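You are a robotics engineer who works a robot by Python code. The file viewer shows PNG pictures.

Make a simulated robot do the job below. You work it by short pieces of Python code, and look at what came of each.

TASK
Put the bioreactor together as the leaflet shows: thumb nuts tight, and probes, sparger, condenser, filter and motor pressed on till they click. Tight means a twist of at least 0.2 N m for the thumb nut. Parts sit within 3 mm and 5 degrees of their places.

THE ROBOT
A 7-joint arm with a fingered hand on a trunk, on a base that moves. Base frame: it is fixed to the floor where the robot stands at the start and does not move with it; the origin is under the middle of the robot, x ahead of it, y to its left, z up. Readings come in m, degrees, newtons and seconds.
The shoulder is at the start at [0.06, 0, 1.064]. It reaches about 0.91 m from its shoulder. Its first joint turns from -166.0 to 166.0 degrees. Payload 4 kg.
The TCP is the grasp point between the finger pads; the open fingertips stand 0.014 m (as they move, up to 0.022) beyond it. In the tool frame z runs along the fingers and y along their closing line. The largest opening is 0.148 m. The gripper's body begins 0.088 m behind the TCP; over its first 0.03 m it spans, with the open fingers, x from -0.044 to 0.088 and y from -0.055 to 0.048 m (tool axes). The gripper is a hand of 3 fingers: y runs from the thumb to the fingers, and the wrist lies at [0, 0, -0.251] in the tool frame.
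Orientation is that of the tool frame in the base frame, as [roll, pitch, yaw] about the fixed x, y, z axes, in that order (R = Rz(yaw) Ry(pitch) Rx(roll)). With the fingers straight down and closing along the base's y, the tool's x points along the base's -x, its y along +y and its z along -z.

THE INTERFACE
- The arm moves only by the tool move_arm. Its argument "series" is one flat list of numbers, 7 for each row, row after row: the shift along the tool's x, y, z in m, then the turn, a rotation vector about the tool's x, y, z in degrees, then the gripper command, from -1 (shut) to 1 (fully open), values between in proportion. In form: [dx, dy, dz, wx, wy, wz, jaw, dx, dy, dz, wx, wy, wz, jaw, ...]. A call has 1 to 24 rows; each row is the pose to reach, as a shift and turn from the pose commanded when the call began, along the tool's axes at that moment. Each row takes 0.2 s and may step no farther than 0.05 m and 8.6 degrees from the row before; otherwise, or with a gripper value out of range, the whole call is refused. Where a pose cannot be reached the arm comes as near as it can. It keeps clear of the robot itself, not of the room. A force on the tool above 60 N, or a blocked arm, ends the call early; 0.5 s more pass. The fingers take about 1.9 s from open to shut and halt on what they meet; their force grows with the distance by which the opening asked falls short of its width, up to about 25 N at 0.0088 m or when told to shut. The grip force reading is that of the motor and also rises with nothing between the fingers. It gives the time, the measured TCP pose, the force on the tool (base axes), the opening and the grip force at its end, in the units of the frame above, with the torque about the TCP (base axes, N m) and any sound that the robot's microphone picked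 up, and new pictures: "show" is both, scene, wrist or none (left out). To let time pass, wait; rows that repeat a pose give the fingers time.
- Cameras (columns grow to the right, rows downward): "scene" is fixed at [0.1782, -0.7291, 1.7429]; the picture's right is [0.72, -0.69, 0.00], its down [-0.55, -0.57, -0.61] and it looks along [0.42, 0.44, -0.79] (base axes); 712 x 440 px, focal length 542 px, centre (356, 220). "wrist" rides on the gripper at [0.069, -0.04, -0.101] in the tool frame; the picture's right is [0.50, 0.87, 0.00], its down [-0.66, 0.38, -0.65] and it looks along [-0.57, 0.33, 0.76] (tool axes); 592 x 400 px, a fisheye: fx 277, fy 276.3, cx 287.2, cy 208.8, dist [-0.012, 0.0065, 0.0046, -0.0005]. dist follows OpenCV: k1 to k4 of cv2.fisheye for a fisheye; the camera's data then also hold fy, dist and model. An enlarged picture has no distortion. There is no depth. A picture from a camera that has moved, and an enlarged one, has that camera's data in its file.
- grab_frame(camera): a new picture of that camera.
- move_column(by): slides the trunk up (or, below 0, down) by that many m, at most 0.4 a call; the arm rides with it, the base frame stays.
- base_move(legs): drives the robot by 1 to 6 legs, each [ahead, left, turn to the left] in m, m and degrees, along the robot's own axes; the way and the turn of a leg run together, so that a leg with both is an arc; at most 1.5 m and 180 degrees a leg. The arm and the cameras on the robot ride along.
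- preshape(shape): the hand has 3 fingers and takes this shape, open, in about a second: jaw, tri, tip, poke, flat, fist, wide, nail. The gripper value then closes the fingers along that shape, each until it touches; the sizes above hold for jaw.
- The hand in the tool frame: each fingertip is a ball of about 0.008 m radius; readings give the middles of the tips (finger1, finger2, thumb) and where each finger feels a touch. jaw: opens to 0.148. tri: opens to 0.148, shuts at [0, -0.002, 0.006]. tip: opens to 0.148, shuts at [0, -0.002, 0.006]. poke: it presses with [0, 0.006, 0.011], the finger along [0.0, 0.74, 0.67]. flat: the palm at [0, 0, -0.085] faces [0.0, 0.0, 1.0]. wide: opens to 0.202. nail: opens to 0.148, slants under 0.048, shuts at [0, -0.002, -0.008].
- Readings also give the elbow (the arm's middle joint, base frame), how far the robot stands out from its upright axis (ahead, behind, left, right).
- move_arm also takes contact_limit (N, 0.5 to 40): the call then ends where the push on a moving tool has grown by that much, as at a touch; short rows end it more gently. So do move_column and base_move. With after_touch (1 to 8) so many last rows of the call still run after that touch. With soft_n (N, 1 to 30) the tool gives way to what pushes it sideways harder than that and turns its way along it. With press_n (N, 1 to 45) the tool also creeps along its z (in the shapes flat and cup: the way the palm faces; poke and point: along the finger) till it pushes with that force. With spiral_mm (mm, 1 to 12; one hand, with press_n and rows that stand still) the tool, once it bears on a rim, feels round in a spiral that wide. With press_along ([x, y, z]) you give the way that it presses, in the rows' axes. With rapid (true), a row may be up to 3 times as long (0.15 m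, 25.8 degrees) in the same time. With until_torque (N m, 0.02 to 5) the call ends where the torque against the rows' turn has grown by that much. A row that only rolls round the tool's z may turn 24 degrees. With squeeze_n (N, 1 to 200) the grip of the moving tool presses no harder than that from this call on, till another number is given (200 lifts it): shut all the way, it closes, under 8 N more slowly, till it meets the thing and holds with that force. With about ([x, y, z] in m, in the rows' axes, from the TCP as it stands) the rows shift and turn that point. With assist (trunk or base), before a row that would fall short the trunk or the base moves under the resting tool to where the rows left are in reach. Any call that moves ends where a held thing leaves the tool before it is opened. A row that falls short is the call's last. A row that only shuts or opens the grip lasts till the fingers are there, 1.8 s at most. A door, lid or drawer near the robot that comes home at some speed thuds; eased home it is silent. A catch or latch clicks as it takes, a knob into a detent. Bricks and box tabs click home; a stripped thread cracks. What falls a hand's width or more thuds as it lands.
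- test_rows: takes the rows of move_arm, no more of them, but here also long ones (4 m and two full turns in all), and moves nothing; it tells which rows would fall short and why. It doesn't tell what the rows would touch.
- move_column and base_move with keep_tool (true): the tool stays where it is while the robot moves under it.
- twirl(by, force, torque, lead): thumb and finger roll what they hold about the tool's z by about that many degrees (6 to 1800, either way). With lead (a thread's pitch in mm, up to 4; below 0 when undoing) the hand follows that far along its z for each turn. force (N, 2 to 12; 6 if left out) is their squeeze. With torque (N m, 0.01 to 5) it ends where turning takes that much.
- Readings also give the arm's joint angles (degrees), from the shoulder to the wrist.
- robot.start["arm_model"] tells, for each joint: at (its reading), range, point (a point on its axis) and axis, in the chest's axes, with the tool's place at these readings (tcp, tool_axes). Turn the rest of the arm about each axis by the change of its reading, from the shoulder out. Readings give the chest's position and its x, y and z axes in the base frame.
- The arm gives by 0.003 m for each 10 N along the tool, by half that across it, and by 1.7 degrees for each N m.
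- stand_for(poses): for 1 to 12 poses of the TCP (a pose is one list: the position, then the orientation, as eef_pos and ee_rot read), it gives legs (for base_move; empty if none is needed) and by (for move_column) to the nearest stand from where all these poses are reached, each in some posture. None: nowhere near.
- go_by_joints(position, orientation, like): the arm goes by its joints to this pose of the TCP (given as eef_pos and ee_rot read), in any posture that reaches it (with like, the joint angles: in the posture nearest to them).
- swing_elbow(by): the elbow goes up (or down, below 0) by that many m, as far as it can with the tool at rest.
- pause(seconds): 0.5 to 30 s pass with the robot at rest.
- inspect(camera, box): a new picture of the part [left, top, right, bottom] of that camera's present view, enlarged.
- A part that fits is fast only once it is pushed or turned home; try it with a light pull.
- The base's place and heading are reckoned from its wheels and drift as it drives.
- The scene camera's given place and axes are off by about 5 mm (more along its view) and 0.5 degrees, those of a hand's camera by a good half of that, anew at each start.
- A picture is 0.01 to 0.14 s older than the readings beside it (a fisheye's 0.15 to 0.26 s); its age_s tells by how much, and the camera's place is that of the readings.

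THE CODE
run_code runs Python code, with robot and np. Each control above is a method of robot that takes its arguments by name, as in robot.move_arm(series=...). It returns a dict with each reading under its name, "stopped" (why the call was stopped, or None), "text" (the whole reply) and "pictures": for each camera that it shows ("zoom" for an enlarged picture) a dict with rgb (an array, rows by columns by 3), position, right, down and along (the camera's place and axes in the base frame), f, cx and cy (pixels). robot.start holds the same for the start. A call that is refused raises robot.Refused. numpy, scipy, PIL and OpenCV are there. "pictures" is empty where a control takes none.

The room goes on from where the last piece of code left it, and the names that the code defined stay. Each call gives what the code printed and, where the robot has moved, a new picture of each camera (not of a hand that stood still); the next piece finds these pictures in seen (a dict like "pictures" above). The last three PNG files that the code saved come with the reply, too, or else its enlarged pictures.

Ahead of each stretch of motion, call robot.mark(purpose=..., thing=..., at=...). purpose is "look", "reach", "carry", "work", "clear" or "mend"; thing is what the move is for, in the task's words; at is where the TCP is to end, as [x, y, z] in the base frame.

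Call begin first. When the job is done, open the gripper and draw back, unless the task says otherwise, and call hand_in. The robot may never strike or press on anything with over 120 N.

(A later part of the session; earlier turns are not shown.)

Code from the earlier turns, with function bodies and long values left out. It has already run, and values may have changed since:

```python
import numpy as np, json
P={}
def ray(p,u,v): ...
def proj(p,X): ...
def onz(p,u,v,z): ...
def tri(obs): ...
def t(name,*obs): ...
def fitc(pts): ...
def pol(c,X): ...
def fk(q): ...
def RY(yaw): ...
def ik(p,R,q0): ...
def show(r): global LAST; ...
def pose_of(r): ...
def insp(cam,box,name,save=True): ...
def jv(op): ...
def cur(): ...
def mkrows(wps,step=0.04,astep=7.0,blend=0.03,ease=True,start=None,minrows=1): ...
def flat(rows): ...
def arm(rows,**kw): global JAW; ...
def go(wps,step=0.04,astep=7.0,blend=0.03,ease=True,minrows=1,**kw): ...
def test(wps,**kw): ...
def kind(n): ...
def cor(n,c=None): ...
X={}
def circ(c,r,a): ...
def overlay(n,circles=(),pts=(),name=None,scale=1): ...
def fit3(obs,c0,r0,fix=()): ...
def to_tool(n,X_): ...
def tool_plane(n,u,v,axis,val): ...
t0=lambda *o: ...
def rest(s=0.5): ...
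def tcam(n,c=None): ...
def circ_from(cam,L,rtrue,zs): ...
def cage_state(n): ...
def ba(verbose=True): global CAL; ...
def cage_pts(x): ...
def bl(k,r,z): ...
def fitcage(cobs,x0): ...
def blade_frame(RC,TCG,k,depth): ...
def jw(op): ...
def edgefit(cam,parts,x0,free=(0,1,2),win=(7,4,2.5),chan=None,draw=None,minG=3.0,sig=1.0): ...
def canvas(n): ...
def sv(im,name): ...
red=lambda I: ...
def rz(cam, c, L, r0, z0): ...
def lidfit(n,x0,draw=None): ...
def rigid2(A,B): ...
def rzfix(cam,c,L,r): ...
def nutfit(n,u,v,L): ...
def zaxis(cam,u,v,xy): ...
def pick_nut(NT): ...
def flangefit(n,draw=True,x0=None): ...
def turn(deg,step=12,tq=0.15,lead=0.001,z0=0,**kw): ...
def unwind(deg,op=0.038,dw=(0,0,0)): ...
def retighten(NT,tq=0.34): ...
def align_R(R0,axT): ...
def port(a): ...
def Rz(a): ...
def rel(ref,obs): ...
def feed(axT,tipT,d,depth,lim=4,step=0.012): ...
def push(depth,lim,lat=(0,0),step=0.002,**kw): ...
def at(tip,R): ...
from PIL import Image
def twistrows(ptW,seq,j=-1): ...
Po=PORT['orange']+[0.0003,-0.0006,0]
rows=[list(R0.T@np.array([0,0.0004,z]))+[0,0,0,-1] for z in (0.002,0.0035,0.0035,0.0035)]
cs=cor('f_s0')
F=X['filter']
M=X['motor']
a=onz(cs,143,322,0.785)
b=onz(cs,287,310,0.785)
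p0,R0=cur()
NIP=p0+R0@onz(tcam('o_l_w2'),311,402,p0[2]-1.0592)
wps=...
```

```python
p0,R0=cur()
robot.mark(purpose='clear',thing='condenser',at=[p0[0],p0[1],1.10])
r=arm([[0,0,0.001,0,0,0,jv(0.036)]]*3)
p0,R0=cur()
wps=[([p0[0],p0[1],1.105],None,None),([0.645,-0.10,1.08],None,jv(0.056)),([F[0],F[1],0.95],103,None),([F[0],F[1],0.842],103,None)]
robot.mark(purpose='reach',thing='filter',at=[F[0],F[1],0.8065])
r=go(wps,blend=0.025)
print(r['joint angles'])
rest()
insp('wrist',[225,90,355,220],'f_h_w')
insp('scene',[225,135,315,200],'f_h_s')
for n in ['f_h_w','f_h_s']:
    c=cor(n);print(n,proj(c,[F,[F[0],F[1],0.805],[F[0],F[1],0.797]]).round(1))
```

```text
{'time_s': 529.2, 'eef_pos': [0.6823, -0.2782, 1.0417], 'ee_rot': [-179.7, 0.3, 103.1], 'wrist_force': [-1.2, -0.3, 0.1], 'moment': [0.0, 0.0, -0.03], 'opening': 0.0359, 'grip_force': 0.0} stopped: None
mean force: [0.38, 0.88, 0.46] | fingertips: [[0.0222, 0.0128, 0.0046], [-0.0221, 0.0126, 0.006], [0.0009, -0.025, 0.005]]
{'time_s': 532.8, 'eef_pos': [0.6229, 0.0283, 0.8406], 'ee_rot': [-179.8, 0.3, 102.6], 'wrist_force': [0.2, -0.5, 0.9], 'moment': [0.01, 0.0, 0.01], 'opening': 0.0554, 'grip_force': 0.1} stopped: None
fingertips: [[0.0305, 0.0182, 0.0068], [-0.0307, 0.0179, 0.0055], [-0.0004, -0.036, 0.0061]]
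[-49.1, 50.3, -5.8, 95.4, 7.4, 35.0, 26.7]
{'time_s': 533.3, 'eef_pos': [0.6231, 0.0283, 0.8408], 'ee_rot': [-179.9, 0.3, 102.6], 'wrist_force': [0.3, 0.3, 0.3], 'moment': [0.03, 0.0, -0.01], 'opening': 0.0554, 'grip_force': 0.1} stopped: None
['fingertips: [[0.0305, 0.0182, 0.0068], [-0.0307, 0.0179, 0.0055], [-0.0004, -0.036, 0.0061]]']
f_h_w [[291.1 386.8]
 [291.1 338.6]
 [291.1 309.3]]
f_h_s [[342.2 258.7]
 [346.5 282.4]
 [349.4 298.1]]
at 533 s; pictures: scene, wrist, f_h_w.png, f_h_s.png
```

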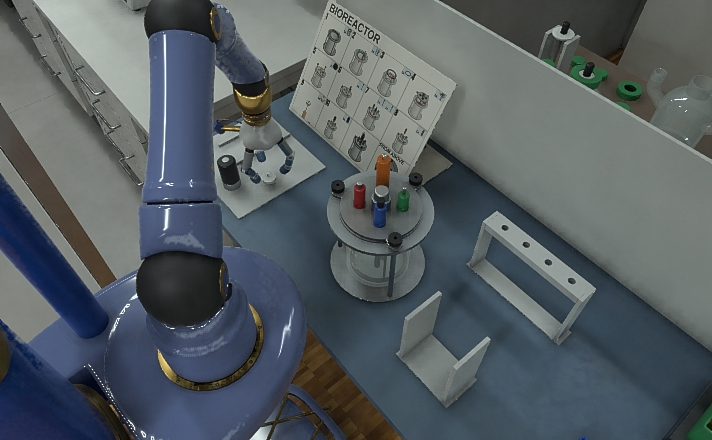

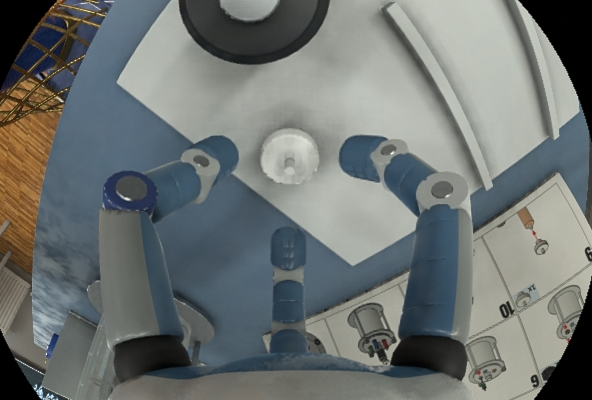

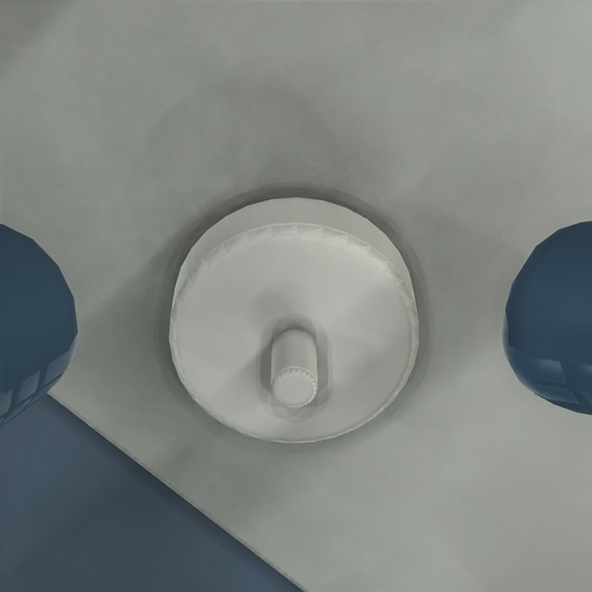

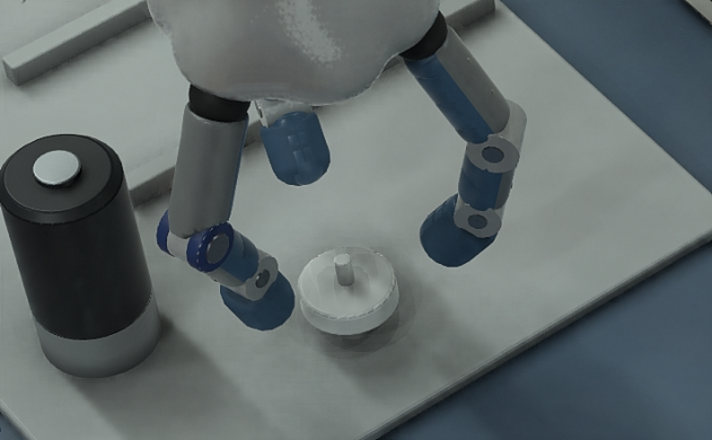

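```python
c=tcam('f_h_w');p0,R0=cur()
for zt in (0.034,0.0358,0.038):
    zz=zt+0.001
    a=onz(c,169,335,zz);b=onz(c,419.5,335,zz);cc=onz(c,294,442,zz);print(zt,'r',np.linalg.norm(a-b)/2,'ctr',((a+b)/2).round(4),'nip',onz(c,294,387,zt-0.012).round(4),'top',onz(c,294,338,zt).round(4))
T,e=tri([(cor('f_h_w'),294,387),(cor('f_h_s'),342.5,260)]);print(T.round(4),e,to_tool('f_h_w',T).round(4))
```

```text
0.034 r 0.016842642393288636 ctr [0.0028 0.     0.035 ] nip [ 0.0028 -0.0002  0.022 ] top [ 0.0029 -0.0001  0.034 ]
0.0358 r 0.017064865548267173 ctr [0.0019 0.0006 0.0368] nip [0.0018 0.0004 0.0238] top [0.002  0.0005 0.0358]
0.038 r 0.01733647162657429 ctr [0.0008 0.0012 0.039 ] nip [0.0006 0.0012 0.026 ] top [0.0009 0.0011 0.038 ]
[0.6228 0.0292 0.8164] [0.3, 0.3] [ 0.001  -0.0001  0.0244]
at 533 s; pictures: none, as the robot has not moved
```

```python
tgt=p0+R0@np.array([0.0015,0.0005,0]);tgt[2]=p0[2]-0.0338
r=go([(tgt,None,jv(0.05))],step=0.016)
r=arm([[0,0,0,0,0,0,-1]],squeeze_n=16)
rest()
insp('wrist',[235,145,345,255],'f_g_w')
insp('scene',[235,145,305,200],'f_g_s')
```

```text
{'time_s': 534.4, 'eef_pos': [0.6242, 0.0315, 0.807], 'ee_rot': [-179.8, 0.3, 102.6], 'wrist_force': [-0.2, -0.7, -0.3], 'moment': [0.04, 0.0, -0.01], 'opening': 0.0494, 'grip_force': 0.2} stopped: None
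fingertips: [[0.0273, 0.0152, 0.0061], [-0.0277, 0.0164, 0.0057], [0.0002, -0.0328, 0.0055]]
{'time_s': 536.1, 'eef_pos': [0.6237, 0.0315, 0.8068], 'ee_rot': [-179.9, 0.3, 102.6], 'wrist_force': [-0.3, 0.1, 0.5], 'moment': [0.0, 0.02, 0.0], 'opening': 0.0319, 'grip_force': 11.3} stopped: None
mean force: [-0.24, -0.21, 0.11] | fingertips: [[0.0169, 0.0095, 0.0049], [-0.0195, 0.011, 0.0049], [0.0, -0.0242, 0.0055]] | touch: [[0.0122, 0.0067, 0.0051], [-0.0156, 0.0078, 0.0047], [-0.0001, -0.019, 0.0044]]
{'time_s': 536.6, 'eef_pos': [0.6237, 0.0315, 0.8069], 'ee_rot': [-179.9, 0.3, 102.6], 'wrist_force': [0.2, 0.2, 0.5], 'moment': [-0.01, 0.05, 0.01], 'opening': 0.0319, 'grip_force': 10.8} stopped: None
['fingertips: [[0.0169, 0.0095, 0.0049], [-0.0195, 0.011, 0.0049], [0.0, -0.0242, 0.0055]]', 'touch: [[0.0119, 0.0074, 0.0046], [-0.015, 0.0082, 0.0053], [-0.0001, -0.0182, 0.0053]]']
at 537 s; pictures: scene, wrist, f_g_w.png, f_g_s.png
```

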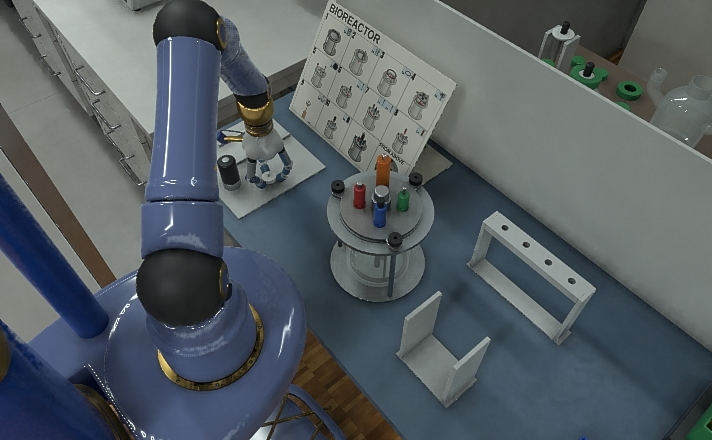

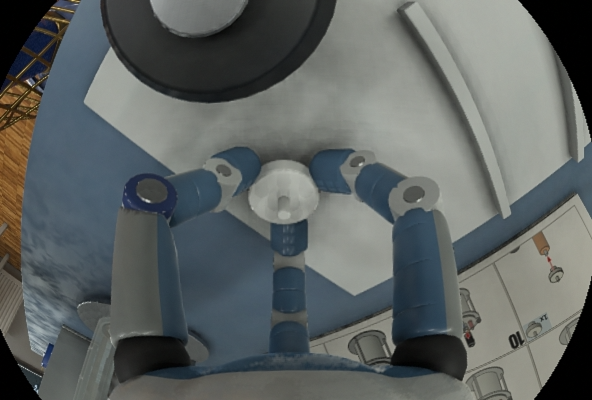

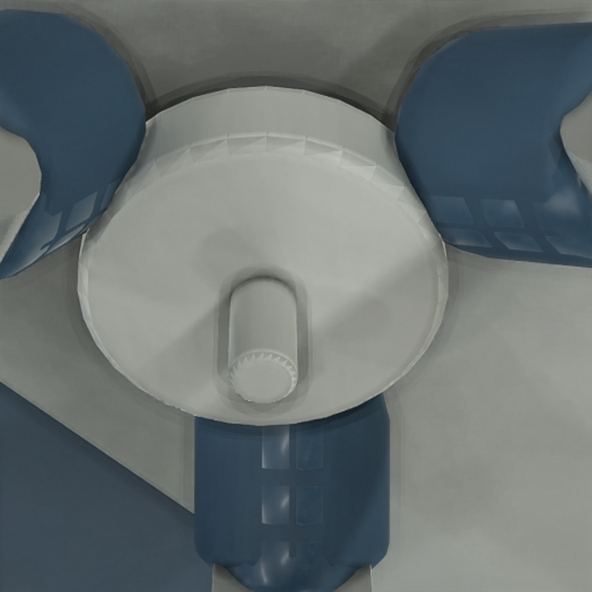

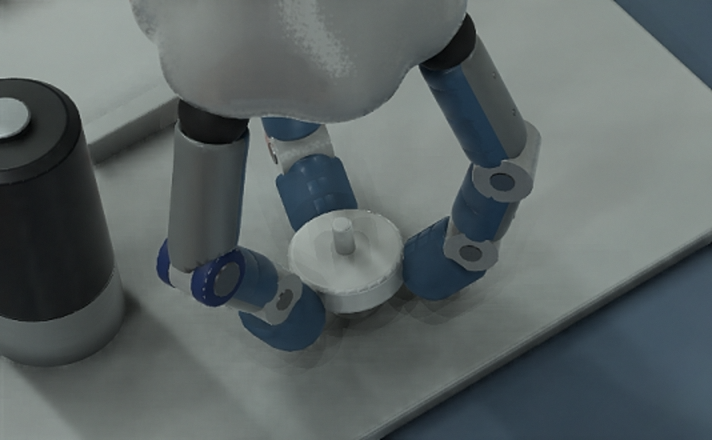

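```python
p0,R0=cur()
N=np.array([0.6834,-0.2768,1.0592])
robot.mark(purpose='carry',thing='filter',at=[N[0],N[1],1.0705])
cT=np.array([-0.001,-0.0012,0]);Rf=RY(103);hov=N-Rf@cT+[0,0,0.049]
wps=[([p0[0],p0[1],0.92],None,None),([0.66,-0.12,1.112],103,None),(hov,103,None)]
r=go(wps,step=0.035,blend=0.04)
print(r['joint angles'])
rest()
insp('wrist',[235,115,345,235],'f_p_w')
insp('scene',[355,115,425,175],'f_p_s')
p0,R0=cur()
for n in ['f_p_w','f_p_s']:
    print(n,proj(cor(n),[N,p0+R0@(cT+[0,0,0.002]),p0+R0@(cT+[0,0,0.023])]).round(1))
```

```text
{'time_s': 540.5, 'eef_pos': [0.6863, -0.2769, 1.1062], 'ee_rot': [-180.0, -0.1, 103.3], 'wrist_force': [-0.4, 0.5, 1.2], 'moment': [-0.01, 0.0, -0.02], 'opening': 0.0315, 'grip_force': 11.5} stopped: None
fingertips: [[0.0169, 0.0095, 0.0049], [-0.0185, 0.0114, 0.0058], [0.0, -0.0242, 0.0055]] | touch: [[0.0132, 0.0073, 0.0048], [-0.0154, 0.008, 0.0051], [-0.0002, -0.018, 0.0047]]
[-20.1, 13.1, -16.7, 103.8, 4.3, 63.6, -11.2]
{'time_s': 541.0, 'eef_pos': [0.6862, -0.2767, 1.1062], 'ee_rot': [-180.0, 0.0, 103.3], 'wrist_force': [0.8, 0.0, -0.1], 'moment': [-0.01, 0.01, -0.03], 'opening': 0.0315, 'grip_force': 11.1} stopped: None
['fingertips: [[0.0169, 0.0095, 0.0049], [-0.0185, 0.0114, 0.0058], [0.0, -0.0242, 0.0055]]', 'touch: [[0.0131, 0.0086, 0.006], [-0.0151, 0.0086, 0.005], [-0.0003, -0.0179, 0.0049]]']
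f_p_w [[275.3 186. ]
 [279.5 416.6]
 [279.6 303.6]]
f_p_s [[315.4 295.6]
 [333.1 156.4]
 [328.9 222.1]]
at 541 s; pictures: scene, wrist, f_p_w.png, f_p_s.png
```

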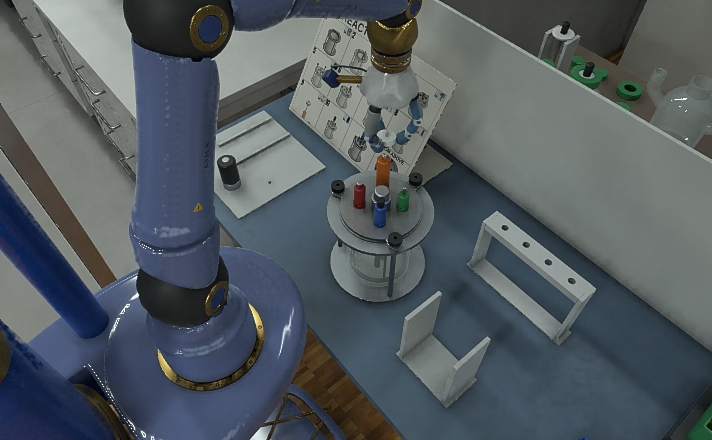

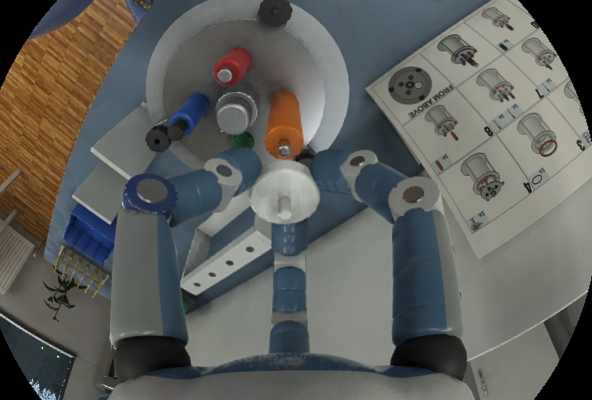

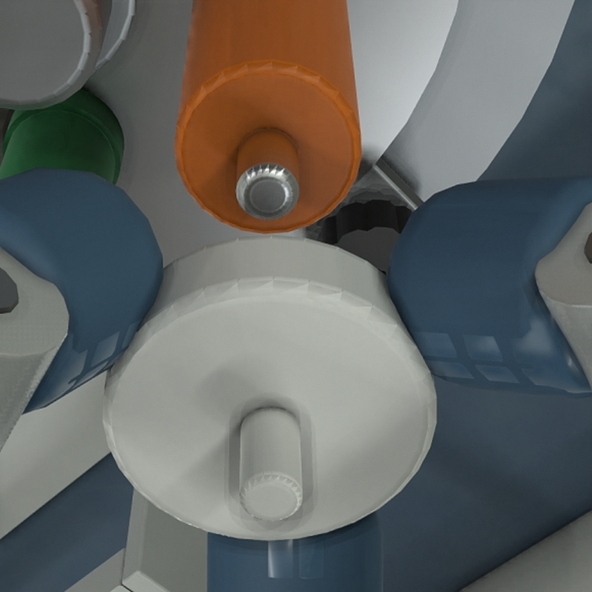

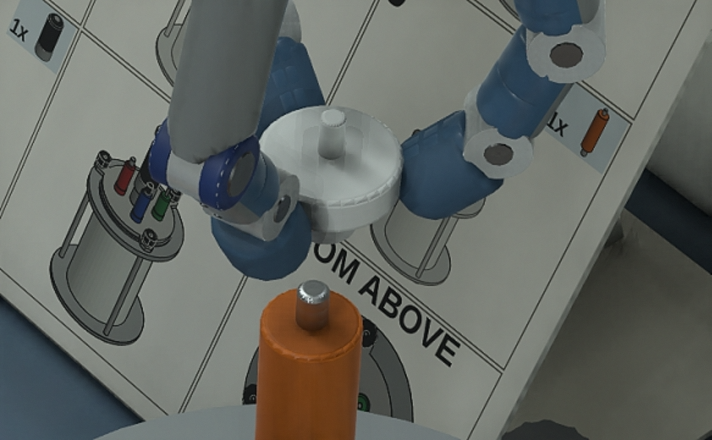

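```python
insp('scene',[245,165,295,200],'f_tray')
d,e=rel(N,[('f_p_w',(267.5,195),(271,498)),('f_p_s',(313.5,290),(333,117))]);print('filter nipple top',d.round(4),e)
d2,e=rel(N,[('f_p_w',(267.5,195),(270.5,424)),('f_p_s',(313.5,290),(331,152))]);print('disc top',d2.round(4),e)
c=tcam('f_p_w');p0,R0=cur()
pts=[(104,405),(437,405),(270,540),(150,497),(395,495)]
for zt in (0.001,0.002,0.003,0.004):
    Q=np.array([onz(c,u,v,zt+0.001) for u,v in pts]);A=np.c_[2*Q[:,:2],np.ones(len(Q))];s=np.linalg.lstsq(A,(Q[:,:2]**2).sum(1),rcond=None)[0]
    print(zt,'ctr',s[:2].round(4),'r',round(np.sqrt(s[2]+s[0]**2+s[1]**2),5),'nip',onz(c,271,498,zt-0.012).round(4))
for zt in (0.045,0.047,0.049):
    print(zt,'cond nip',onz(c,267.5,195,zt).round(4),'body',onz(c,268.5,150,zt+0.012).round(4),'r',np.linalg.norm(onz(c,176,148,zt+0.013)-onz(c,361,148,zt+0.013))/2)
```

```text
filter nipple top [ 0.0018 -0.0013  0.0559] [0.2, 0.2]
disc top [ 0.0018 -0.0012  0.0447] [0.0, 0.0]
0.001 ctr [-0.0006 -0.0011] r 0.01683 nip [ 0.0002 -0.0015 -0.011 ]
0.002 ctr [-0.0013 -0.0007] r 0.01699 nip [-0.0006 -0.001  -0.01  ]
0.003 ctr [-0.002  -0.0003] r 0.01715 nip [-0.0013 -0.0006 -0.009 ]
0.004 ctr [-0.0027  0.0001] r 0.01731 nip [-0.0021 -0.0001 -0.008 ]
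0.045 cond nip [ 0.0006 -0.0026  0.045 ] body [ 0.0008 -0.0026  0.057 ] r 0.0123434428210678
0.047 cond nip [-0.0003 -0.0021  0.047 ] body [-0.0001 -0.0022  0.059 ] r 0.012498292511201608
0.049 cond nip [-0.0013 -0.0016  0.049 ] body [-0.001  -0.0017  0.061 ] r 0.012653142201335413
at 541 s; pictures: f_tray.png
```

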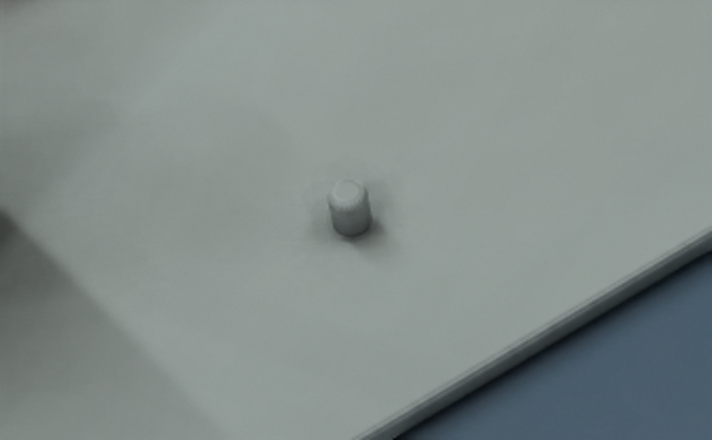

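```python
r=feed(np.array([0,0,1.]),np.array([-0.001,-0.0008,0.023]),[0.0017,-0.0011],0.0295,lim=4,step=0.007)
insp('wrist',[235,125,345,235],'f_f_w')
insp('scene',[355,125,415,180],'f_f_s')
```

```text
{'time_s': 542.9, 'eef_pos': [0.6847, -0.2749, 1.0784], 'ee_rot': [-180.0, 0.0, 103.3], 'wrist_force': [-0.1, 0.6, 0.3], 'moment': [-0.03, 0.0, 0.02], 'opening': 0.0316, 'grip_force': 11.3} stopped: None
fingertips: [[0.0162, 0.0118, 0.0049], [-0.0185, 0.0114, 0.0058], [0.0, -0.0242, 0.0055]] | touch: [[0.0122, 0.0078, 0.0053], [-0.0154, 0.0082, 0.0052], [-0.0014, -0.0185, 0.0055]]
at 543 s; pictures: scene, wrist, f_f_w.png, f_f_s.png
```

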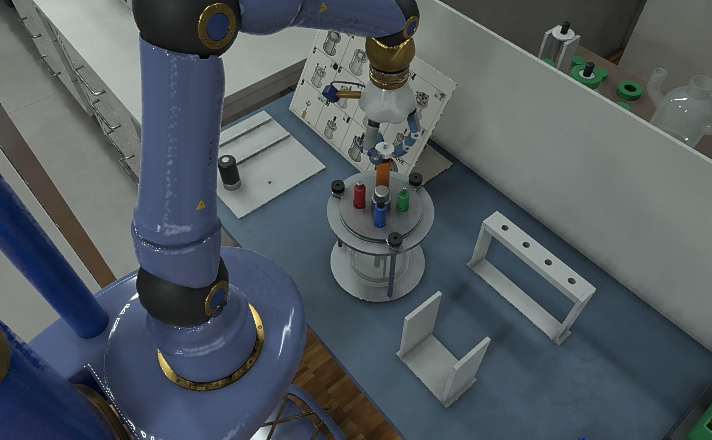

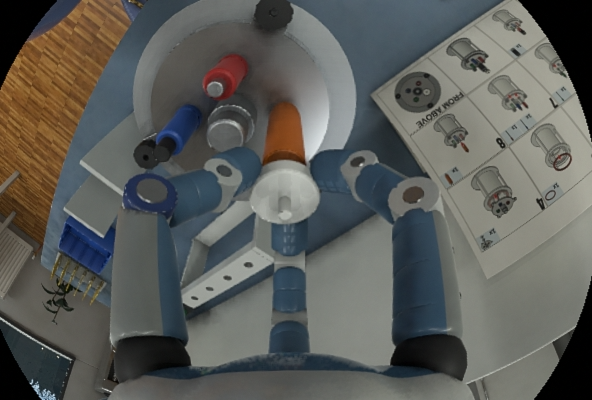

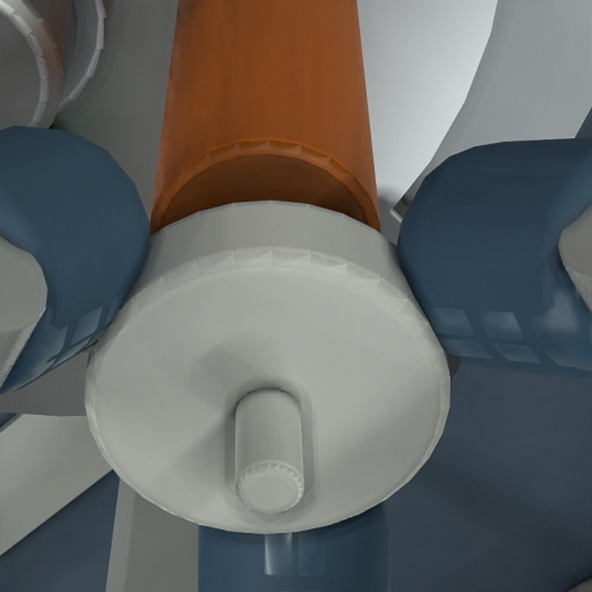

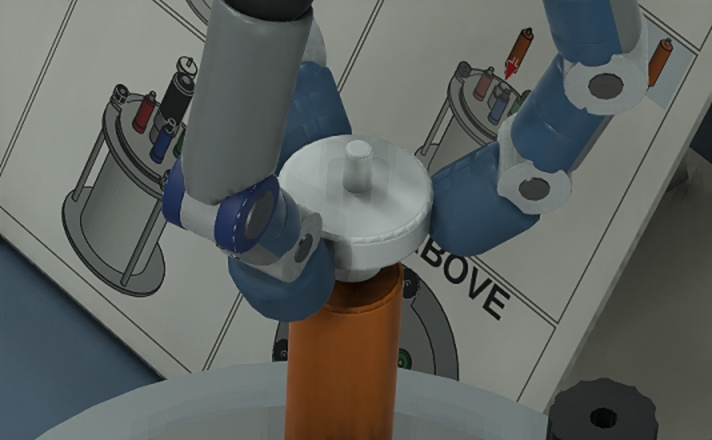

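```python
robot.mark(purpose='work',thing='filter',at=[N[0],N[1],1.0705])
r=push(0.018,20,squeeze_n=200)
insp('wrist',[235,135,345,245],'f_l_w')
insp('scene',[355,125,415,180],'f_l_s')
```

```text
{'time_s': 545.2, 'eef_pos': [0.6856, -0.276, 1.0728], 'ee_rot': [179.5, 0.2, 103.1], 'wrist_force': [-0.1, 0.9, 3.9], 'moment': [-0.03, 0.05, 0.01], 'opening': 0.0322, 'grip_force': 25.4} stopped: stopped in row 9: the force on the tool changed by as much as was asked; the commanded pose now lies on the row's line, as far along as the tool got
fingertips: [[0.0162, 0.0099, 0.0043], [-0.0174, 0.0109, 0.0048], [-0.0003, -0.0228, 0.0053]] | touch: [[0.012, 0.0084, 0.0045], [-0.0153, 0.0079, 0.0053], [-0.0008, -0.0193, 0.0046]] | heard: snap | stopped in row 9: the force on the tool changed by as much as was asked; the commanded pose now lies on the row's line, as far along as the tool got
at 545 s; pictures: scene, wrist, f_l_w.png, f_l_s.png
```

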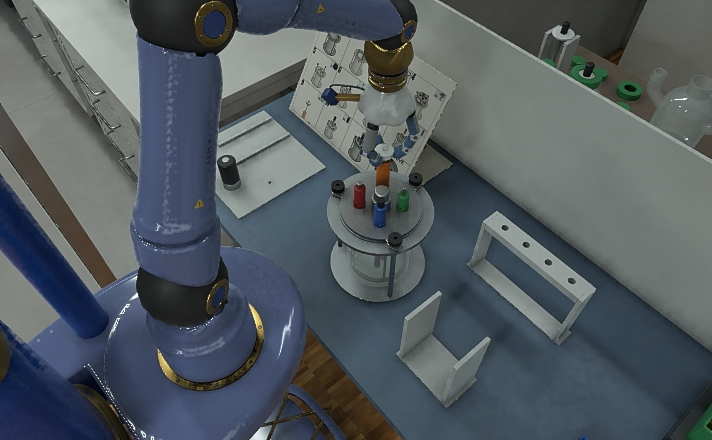

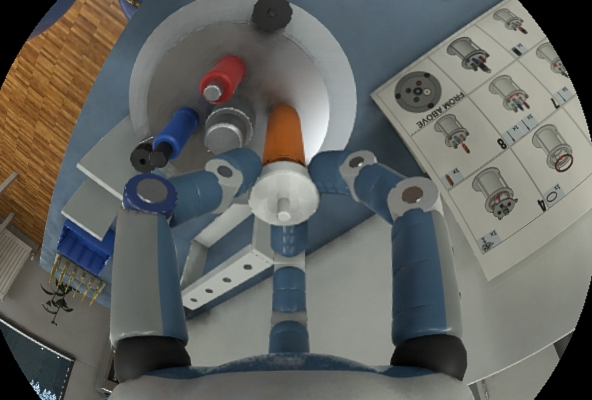

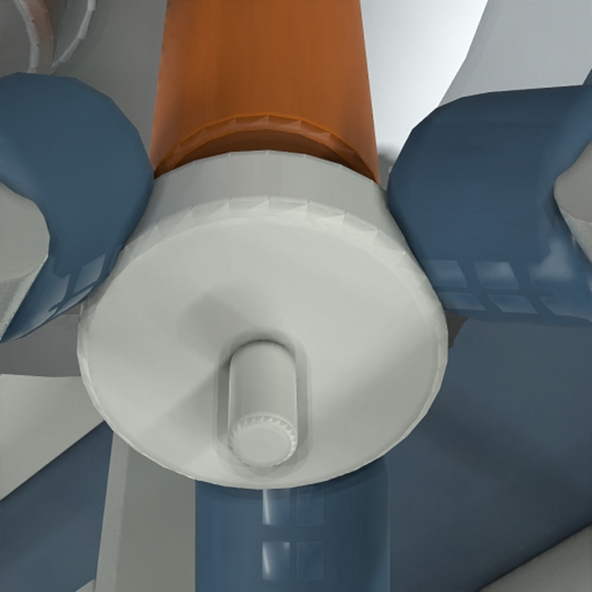

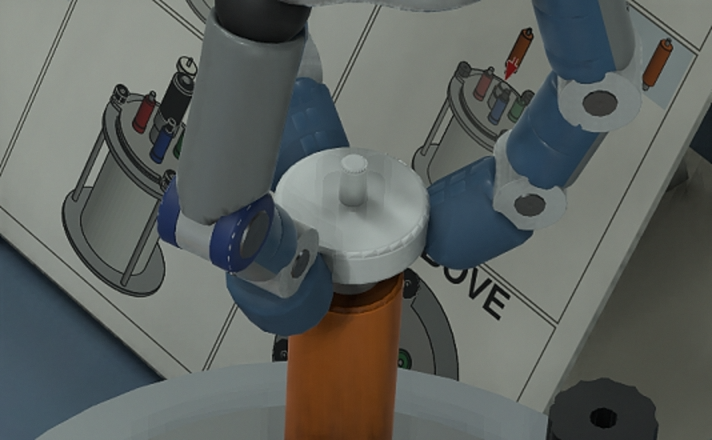

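```python
p0,R0=cur()
rows=[list(R0.T@np.array([0,0,z]))+[0,0,0,-1] for z in (0.0015,0.003,0.003,0.003)]
r=arm(rows)
insp('scene',[355,125,415,180],'f_m_s')
```

```text
{'time_s': 546.4, 'eef_pos': [0.6838, -0.2758, 1.074], 'ee_rot': [179.6, -0.2, 103.2], 'wrist_force': [1.7, -0.9, -2.5], 'moment': [-0.04, -0.05, -0.04], 'opening': 0.0323, 'grip_force': 24.6} stopped: None
mean force: [1.92, -0.02, -1.73] | fingertips: [[0.0162, 0.0099, 0.0043], [-0.0188, 0.012, 0.0048], [-0.0003, -0.0228, 0.0053]] | touch: [[0.0123, 0.0078, 0.0051], [-0.014, 0.0091, 0.0052], [0.0, -0.0181, 0.0044]]
at 546 s; pictures: scene, wrist, f_m_s.png
```

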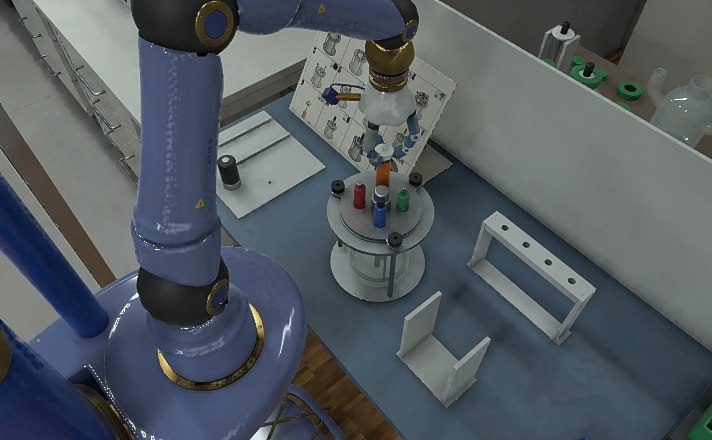

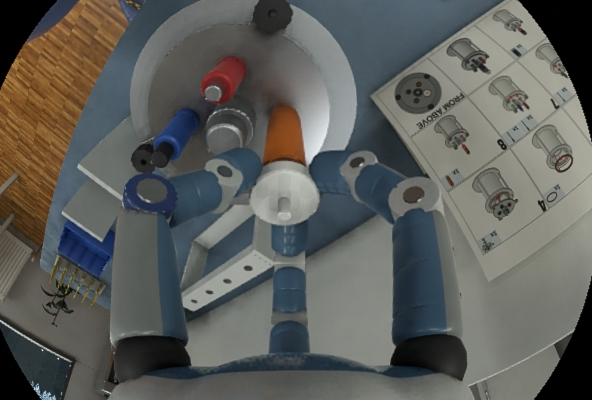

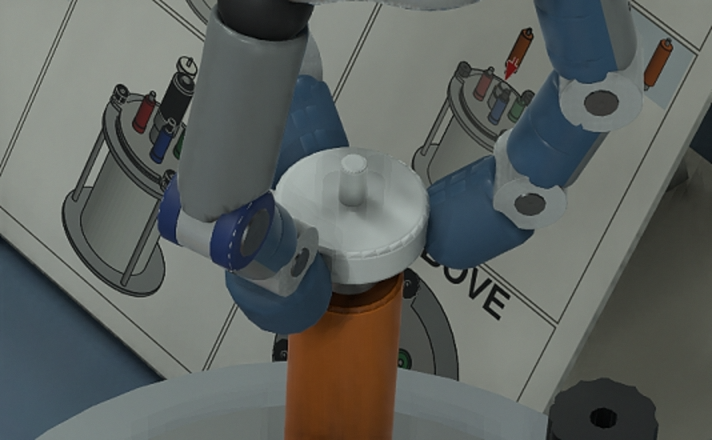

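```python
p0,R0=cur()
robot.mark(purpose='clear',thing='filter',at=[p0[0],p0[1],1.125])
r=arm([[0,0,0.0005,0,0,0,jv(0.047)]]*3)
p0,R0=cur()
M=np.array([0.5548,0.0853,0.8675])
wps=[([p0[0],p0[1],1.13],None,None),([0.61,-0.08,1.10],118,jv(0.064)),([M[0],M[1],0.98],131.5,None),([M[0],M[1],0.893],131.5,None)]
robot.mark(purpose='reach',thing='motor',at=[M[0],M[1],0.858])
test(wps,blend=0.025)
r=go(wps,blend=0.025)
print(r['joint angles'])
rest()
insp('wrist',[215,85,365,235],'m_h_w')
insp('scene',[195,130,285,200],'m_h_s')
insp('scene',[345,135,425,235],'m_h_s2')
for n in ['m_h_w','m_h_s']:
    c=cor(n);print(n,proj(c,[M,[M[0],M[1],0.8627],[M[0],M[1],0.784]]).round(1))
```

```text
{'time_s': 547.9, 'eef_pos': [0.6832, -0.2768, 1.0733], 'ee_rot': [179.6, -0.3, 103.2], 'wrist_force': [0.4, -0.3, 0.5], 'moment': [0.01, -0.02, 0.0], 'opening': 0.0459, 'grip_force': 0.0} stopped: None
mean force: [-0.41, 0.0, -0.51] | fingertips: [[0.0272, 0.0158, 0.0061], [-0.0266, 0.0156, 0.0058], [0.0008, -0.0306, 0.0056]]
16 every row is in reach
fingertips at the last pose, as now bent (base frame): [[0.549, 0.117, 0.887], [0.585, 0.076, 0.887], [0.532, 0.066, 0.887]]
{'time_s': 551.5, 'eef_pos': [0.5564, 0.0846, 0.8921], 'ee_rot': [-179.6, 0.0, 131.2], 'wrist_force': [1.2, 0.5, 0.0], 'moment': [-0.03, -0.01, 0.02], 'opening': 0.0619, 'grip_force': 0.1} stopped: None
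fingertips: [[0.035, 0.0203, 0.0059], [-0.0337, 0.0204, 0.0061], [0.0, -0.0406, 0.0061]]
[-54.3, 43.7, 0.6, 96.3, -0.3, 40.4, 13.8]
{'time_s': 552.0, 'eef_pos': [0.5563, 0.0847, 0.8925], 'ee_rot': [-179.7, -0.2, 131.2], 'wrist_force': [0.7, 0.2, -0.4], 'moment': [0.0, -0.03, 0.01], 'opening': 0.0619, 'grip_force': 0.1} stopped: None
['fingertips: [[0.035, 0.0203, 0.0059], [-0.0337, 0.0204, 0.0061], [0.0, -0.0406, 0.0061]]']
m_h_w [[281.6 345.7]
 [281.8 329.2]
 [283.5 139.4]]
m_h_s [[265.7 185.6]
 [268.2 195. ]
 [307.4 341.8]]
at 552 s; pictures: scene, wrist, m_h_w.png, m_h_s.png, m_h_s2.png
```

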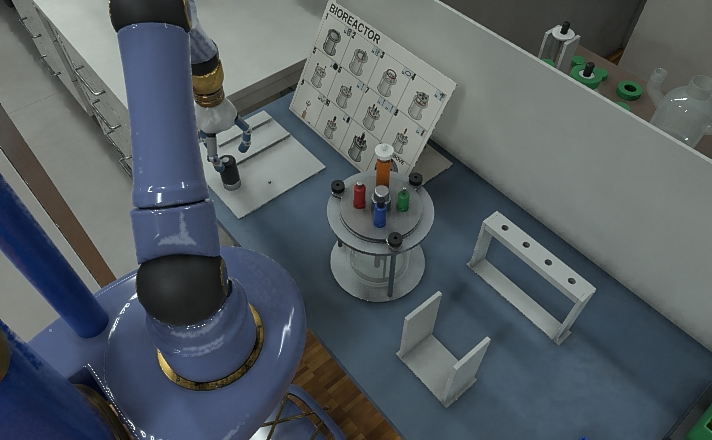

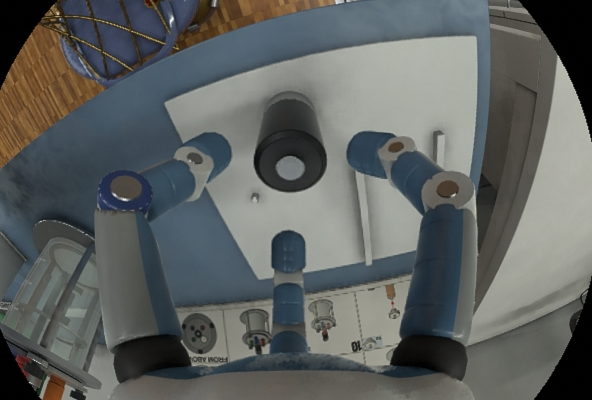

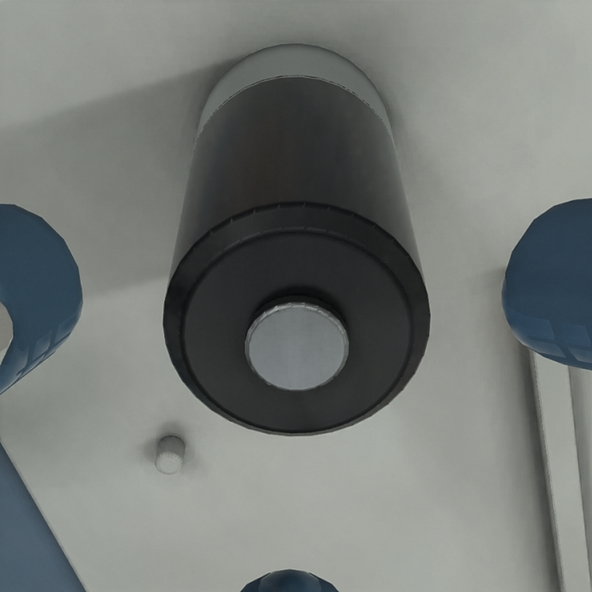

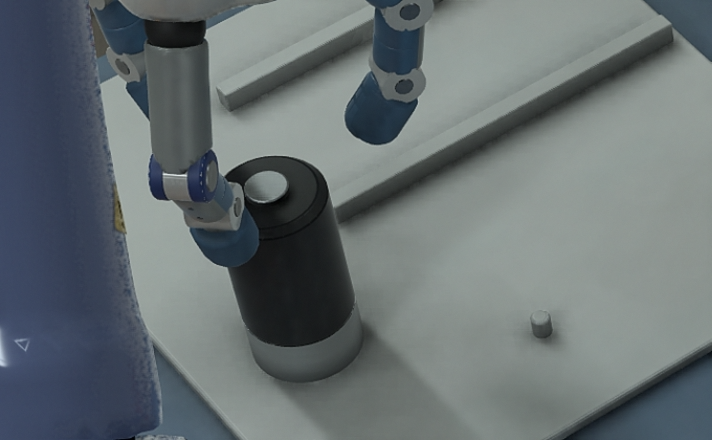

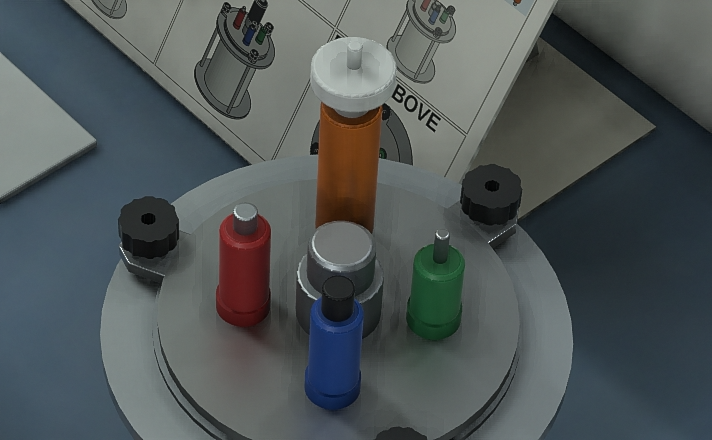

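```python
cs=cor('m_h_s2')
for nm,uv,xy in [('filter',(355,43),(0.6834,-0.2766)),('red',(245,212),(0.6262,-0.2733)),('blue',(338,287),(0.6231,-0.330)),('green',(442,236),(0.6796,-0.3333)),('hub',(342,246),(0.6531,-0.3033))]: print(nm,zaxis(cs,*uv,xy))
c=tcam('m_h_w');p0,R0=cur()
T,e=tri([(cor('m_h_w'),297,346),(cor('m_h_s'),266,186)]);print(T.round(4),e,to_tool('m_h_w',T).round(4))
capT=onz(c,297,346,p0[2]-0.8672);botT=onz(c,295,138,p0[2]-0.784);print(capT.round(4),botT.round(4))
print('r',np.linalg.norm(onz(c,163,318,p0[2]-0.8615)-onz(c,431,318,p0[2]-0.8615))/2)
tgt=p0+R0@np.array([capT[0],capT[1]+0.0003,0]);tgt[2]=0.858;print(tgt)
r=go([(tgt,131.5,jv(0.058))],step=0.016)
r=arm([[0,0,0,0,0,0,-1]],squeeze_n=200)
rest()
insp('wrist',[215,95,365,265],'m_g_w')
insp('scene',[195,130,285,200],'m_g_s')
```

```text
filter (np.float64(1.0847), 0.4)
red (np.float64(1.0266), 0.7)
blue (np.float64(1.0316), 0.1)
green (np.float64(1.0204), 0.1)
hub (np.float64(1.0099), 0.1)
[0.5561 0.0871 0.8656] [0.5, 0.5] [0.0018 0.0016 0.0269]
[0.0032 0.0002 0.0253] [0.0032 0.0006 0.1085]
r 0.020518179869771874
[0.5545 0.0874 0.858 ]
{'time_s': 553.2, 'eef_pos': [0.5527, 0.0872, 0.8591], 'ee_rot': [-179.7, -0.1, 131.7], 'wrist_force': [0.3, 0.5, -0.3], 'moment': [-0.03, 0.03, -0.01], 'opening': 0.0592, 'grip_force': 0.1} stopped: None
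fingertips: [[0.0315, 0.0189, 0.0051], [-0.0318, 0.018, 0.0053], [-0.0004, -0.0369, 0.0052]]
{'time_s': 554.6, 'eef_pos': [0.5532, 0.0869, 0.8588], 'ee_rot': [-179.7, -0.1, 131.7], 'wrist_force': [0.8, -0.8, -0.3], 'moment': [-0.04, -0.02, -0.01], 'opening': 0.0359, 'grip_force': 17.5} stopped: None
mean force: [-0.12, -0.37, 0.4] | fingertips: [[0.0209, 0.0126, 0.0063], [-0.0236, 0.0147, 0.0057], [0.0005, -0.0251, 0.0055]] | touch: [[0.0164, 0.0101, 0.006], [-0.0202, 0.0129, 0.0062], [0.0002, -0.0197, 0.006]]
{'time_s': 555.1, 'eef_pos': [0.5529, 0.0871, 0.8586], 'ee_rot': [-179.7, -0.1, 131.7], 'wrist_force': [-0.1, -0.3, 0.5], 'moment': [-0.01, -0.03, 0.0], 'opening': 0.0361, 'grip_force': 17.5} stopped: None
['fingertips: [[0.0212, 0.0119, 0.0043], [-0.0236, 0.0147, 0.0057], [0.0005, -0.0251, 0.0055]]', 'touch: [[0.0158, 0.0101, 0.0051], [-0.0205, 0.0127, 0.0067], [0.0004, -0.0195, 0.0047]]']
at 555 s; pictures: scene, wrist, m_g_w.png, m_g_s.png
```

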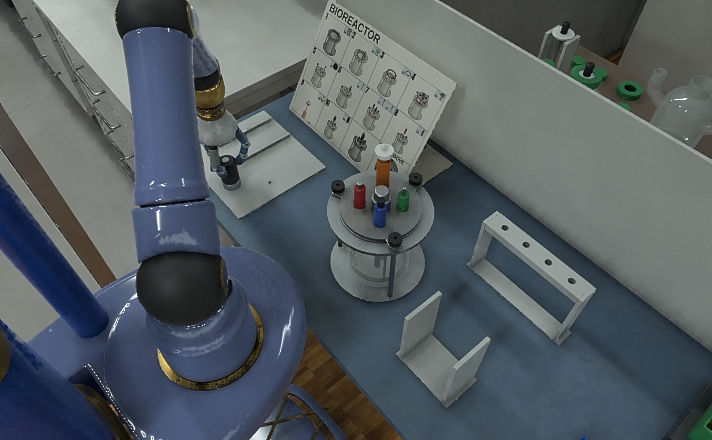

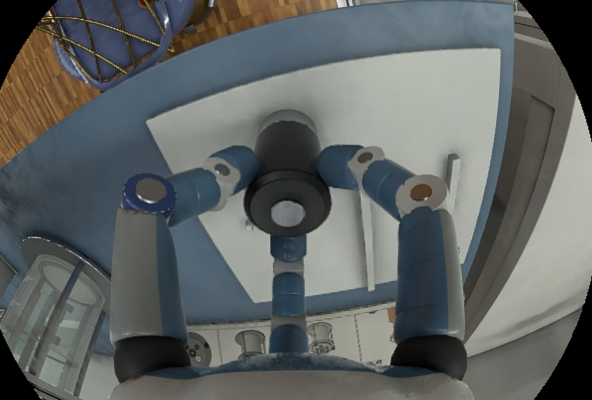

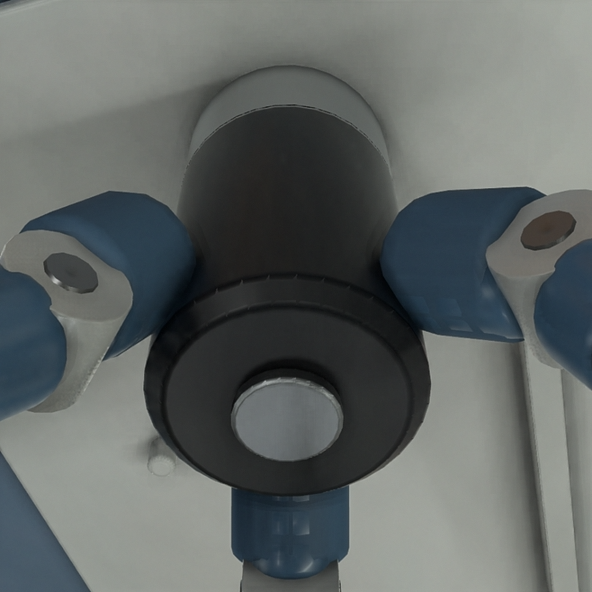

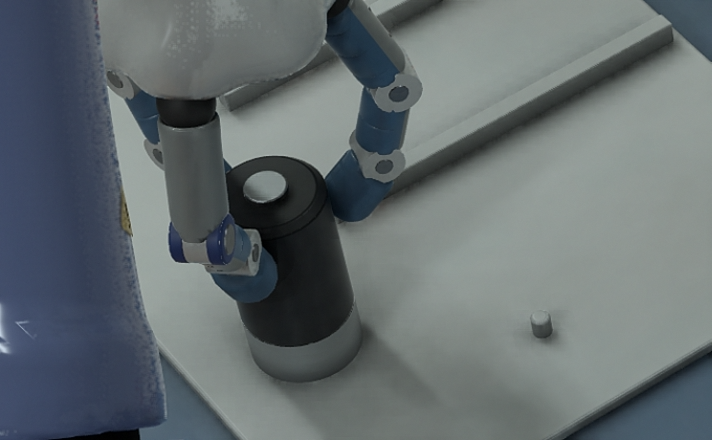

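```python
p0,R0=cur();c=tcam('m_g_w')
capT=onz(c,287,421,p0[2]-0.8665);botT=onz(c,288.5,160,p0[2]-0.784);print(capT.round(4),botT.round(4))
H=np.array([0.6531,-0.3033,1.011])
robot.mark(purpose='carry',thing='motor',at=[H[0],H[1],1.068])
Rm=RY(131.5);hov=H+[-0.0045,-0.004,0.045]-Rm@botT
wps=[([p0[0],p0[1],0.95],None,None),([0.565,-0.10,1.135],131.5,None),([0.575,-0.225,1.135],131.5,None),(hov,131.5,None)]
test(wps,step=0.033,blend=0.035)
r=go(wps,step=0.033,blend=0.035)
print(r['joint angles'])
rest()
insp('wrist',[215,60,365,210],'m_p_w')
insp('wrist',[235,160,345,260],'m_p_w2')
insp('scene',[345,130,420,220],'m_p_s')
p0,R0=cur()
for n in ['m_p_w','m_p_s']:
    print(n,proj(cor(n),[H,p0+R0@botT,p0+R0@capT]).round(1))
```

```text
[-0.0011  0.0007 -0.0079] [-0.0008  0.001   0.0746]
20 every row is in reach
fingertips at the last pose, as now bent (base frame): [[0.641, -0.282, 1.126], [0.672, -0.314, 1.125], [0.627, -0.322, 1.125]]
{'time_s': 559.6, 'eef_pos': [0.6476, -0.3055, 1.1329], 'ee_rot': [179.8, 0.3, 131.3], 'wrist_force': [-0.2, 0.5, -2.6], 'moment': [0.02, -0.01, -0.01], 'opening': 0.0365, 'grip_force': 24.9} stopped: None
fingertips: [[0.0212, 0.0119, 0.0043], [-0.0236, 0.0147, 0.0057], [0.0001, -0.024, 0.005]] | touch: [[0.0158, 0.0108, 0.0058], [-0.0206, 0.0118, 0.0058], [0.0003, -0.0195, 0.005]]
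[-21.0, 4.9, -20.0, 109.6, 1.7, 65.4, -40.9]
{'time_s': 560.1, 'eef_pos': [0.6474, -0.3054, 1.1327], 'ee_rot': [179.8, 0.5, 131.4], 'wrist_force': [0.2, 0.9, -3.7], 'moment': [0.02, 0.02, 0.0], 'opening': 0.0365, 'grip_force': 24.8} stopped: None
['fingertips: [[0.0212, 0.0119, 0.0043], [-0.0236, 0.0147, 0.0057], [0.0001, -0.024, 0.005]]', 'touch: [[0.0166, 0.0105, 0.0049], [-0.0198, 0.0119, 0.006], [0.0, -0.0185, 0.0044]]']
m_p_w [[305.6 257.2]
 [292.2 336.4]
 [292.9 617.4]]
m_p_s [[352.5 295.7]
 [354.9 216.5]
 [363.6  45.2]]
at 560 s; pictures: scene, wrist, m_p_w.png, m_p_w2.png, m_p_s.png
```

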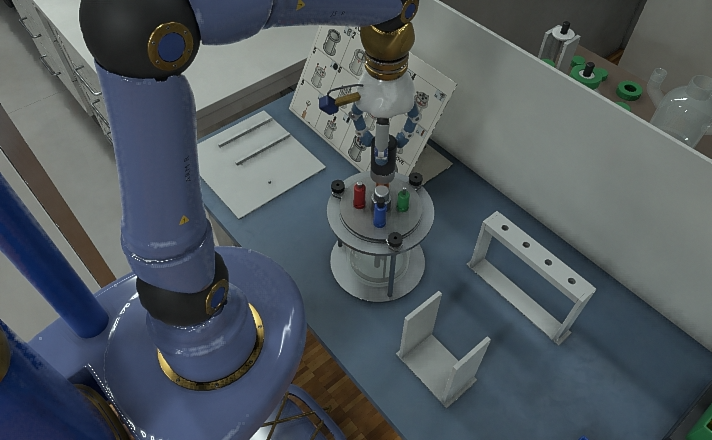

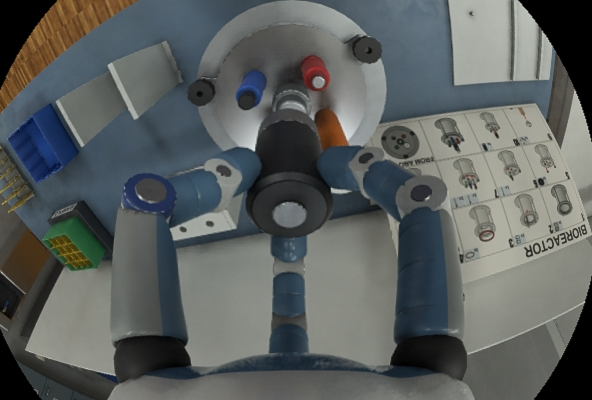

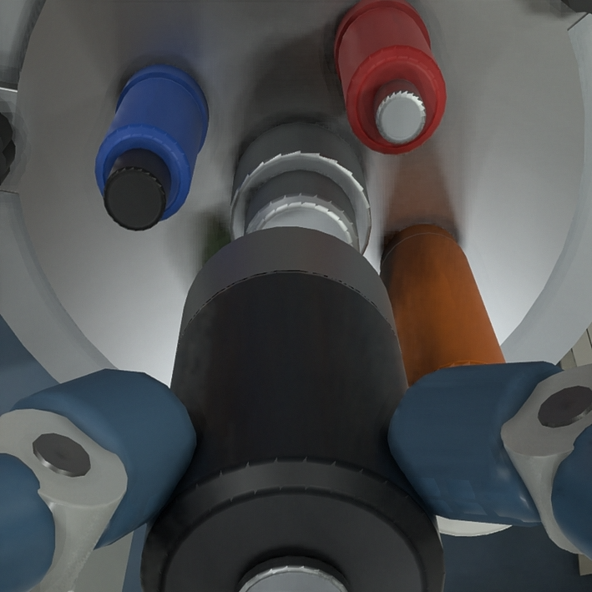

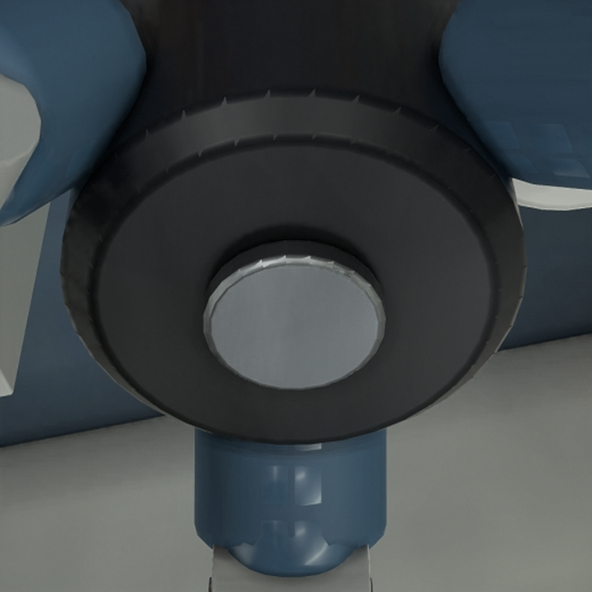

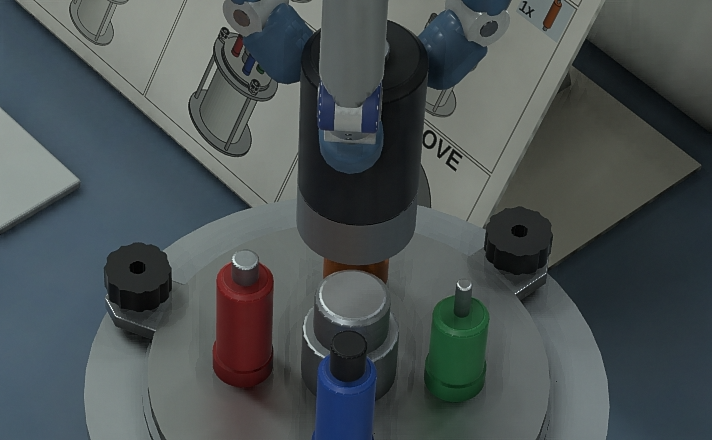

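```python
def cfit(cam,pts,z,r=None):
    Q=np.array([onz(cam,u,v,z) for u,v in pts])[:,:2]
    A=np.c_[2*Q,np.ones(len(Q))];s=np.linalg.lstsq(A,(Q**2).sum(1),rcond=None)[0];c=s[:2];rr=np.sqrt(s[2]+c@c)
    if r is not None:
        from scipy.optimize import least_squares
        c=least_squares(lambda c:np.linalg.norm(Q-c,axis=1)-r,c).x
    return c.round(4),round(rr,4)
p0,R0=cur();c=tcam('m_p_w')
print('bottom',cfit(c,[(289,227),(245,235),(203,266),(187,298),(345,241),(372,265),(388,295)],0.0746),cfit(c,[(289,227),(245,235),(203,266),(187,298),(345,241),(372,265),(388,295)],0.0746,0.021))
print('cap',onz(tcam('m_p_w2'),294,325,-0.0079).round(4),cfit(tcam('m_p_w2'),[(60,265),(526,268),(293,442),(120,375),(470,378)],-0.0025))
print('hub shoulder',cfit(c,[(231,215),(371,220),(300,151),(250,172),(352,174)],p0[2]-0.9905))
for nm,uv,z in [('red',(401,118),1.0255),('blue',(134,199),1.030)]: print(nm,(p0+R0@onz(c,*uv,p0[2]-z)).round(4))
d,e=rel(H,[('m_p_w',(301.5,253),(289,334)),('m_p_s',(352.5,296),(356.5,217))]);print(d.round(4),e)
im=Image.fromarray(np.asarray(P['m_p_w']['rgb']).astype('uint8')).crop((160,100,430,370)).resize((1080,1080),Image.LANCZOS);im.save('rev4.png')
```

```text
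bottom (array([-0.0012,  0.0013]), np.float64(0.0208)) (array([-0.0014,  0.0015]), np.float64(0.0208))
cap [-0.0012  0.0018 -0.0079] (array([-0.0007,  0.0017]), np.float64(0.0206))
hub shoulder (array([-0.0022,  0.0058]), np.float64(0.0178))
red [ 0.628  -0.2743  1.0252]
blue [ 0.6243 -0.3312  1.0299]
[-0.003  -0.0024  0.0465] [0.0, 0.0]
at 560 s; pictures: rev4.png
```

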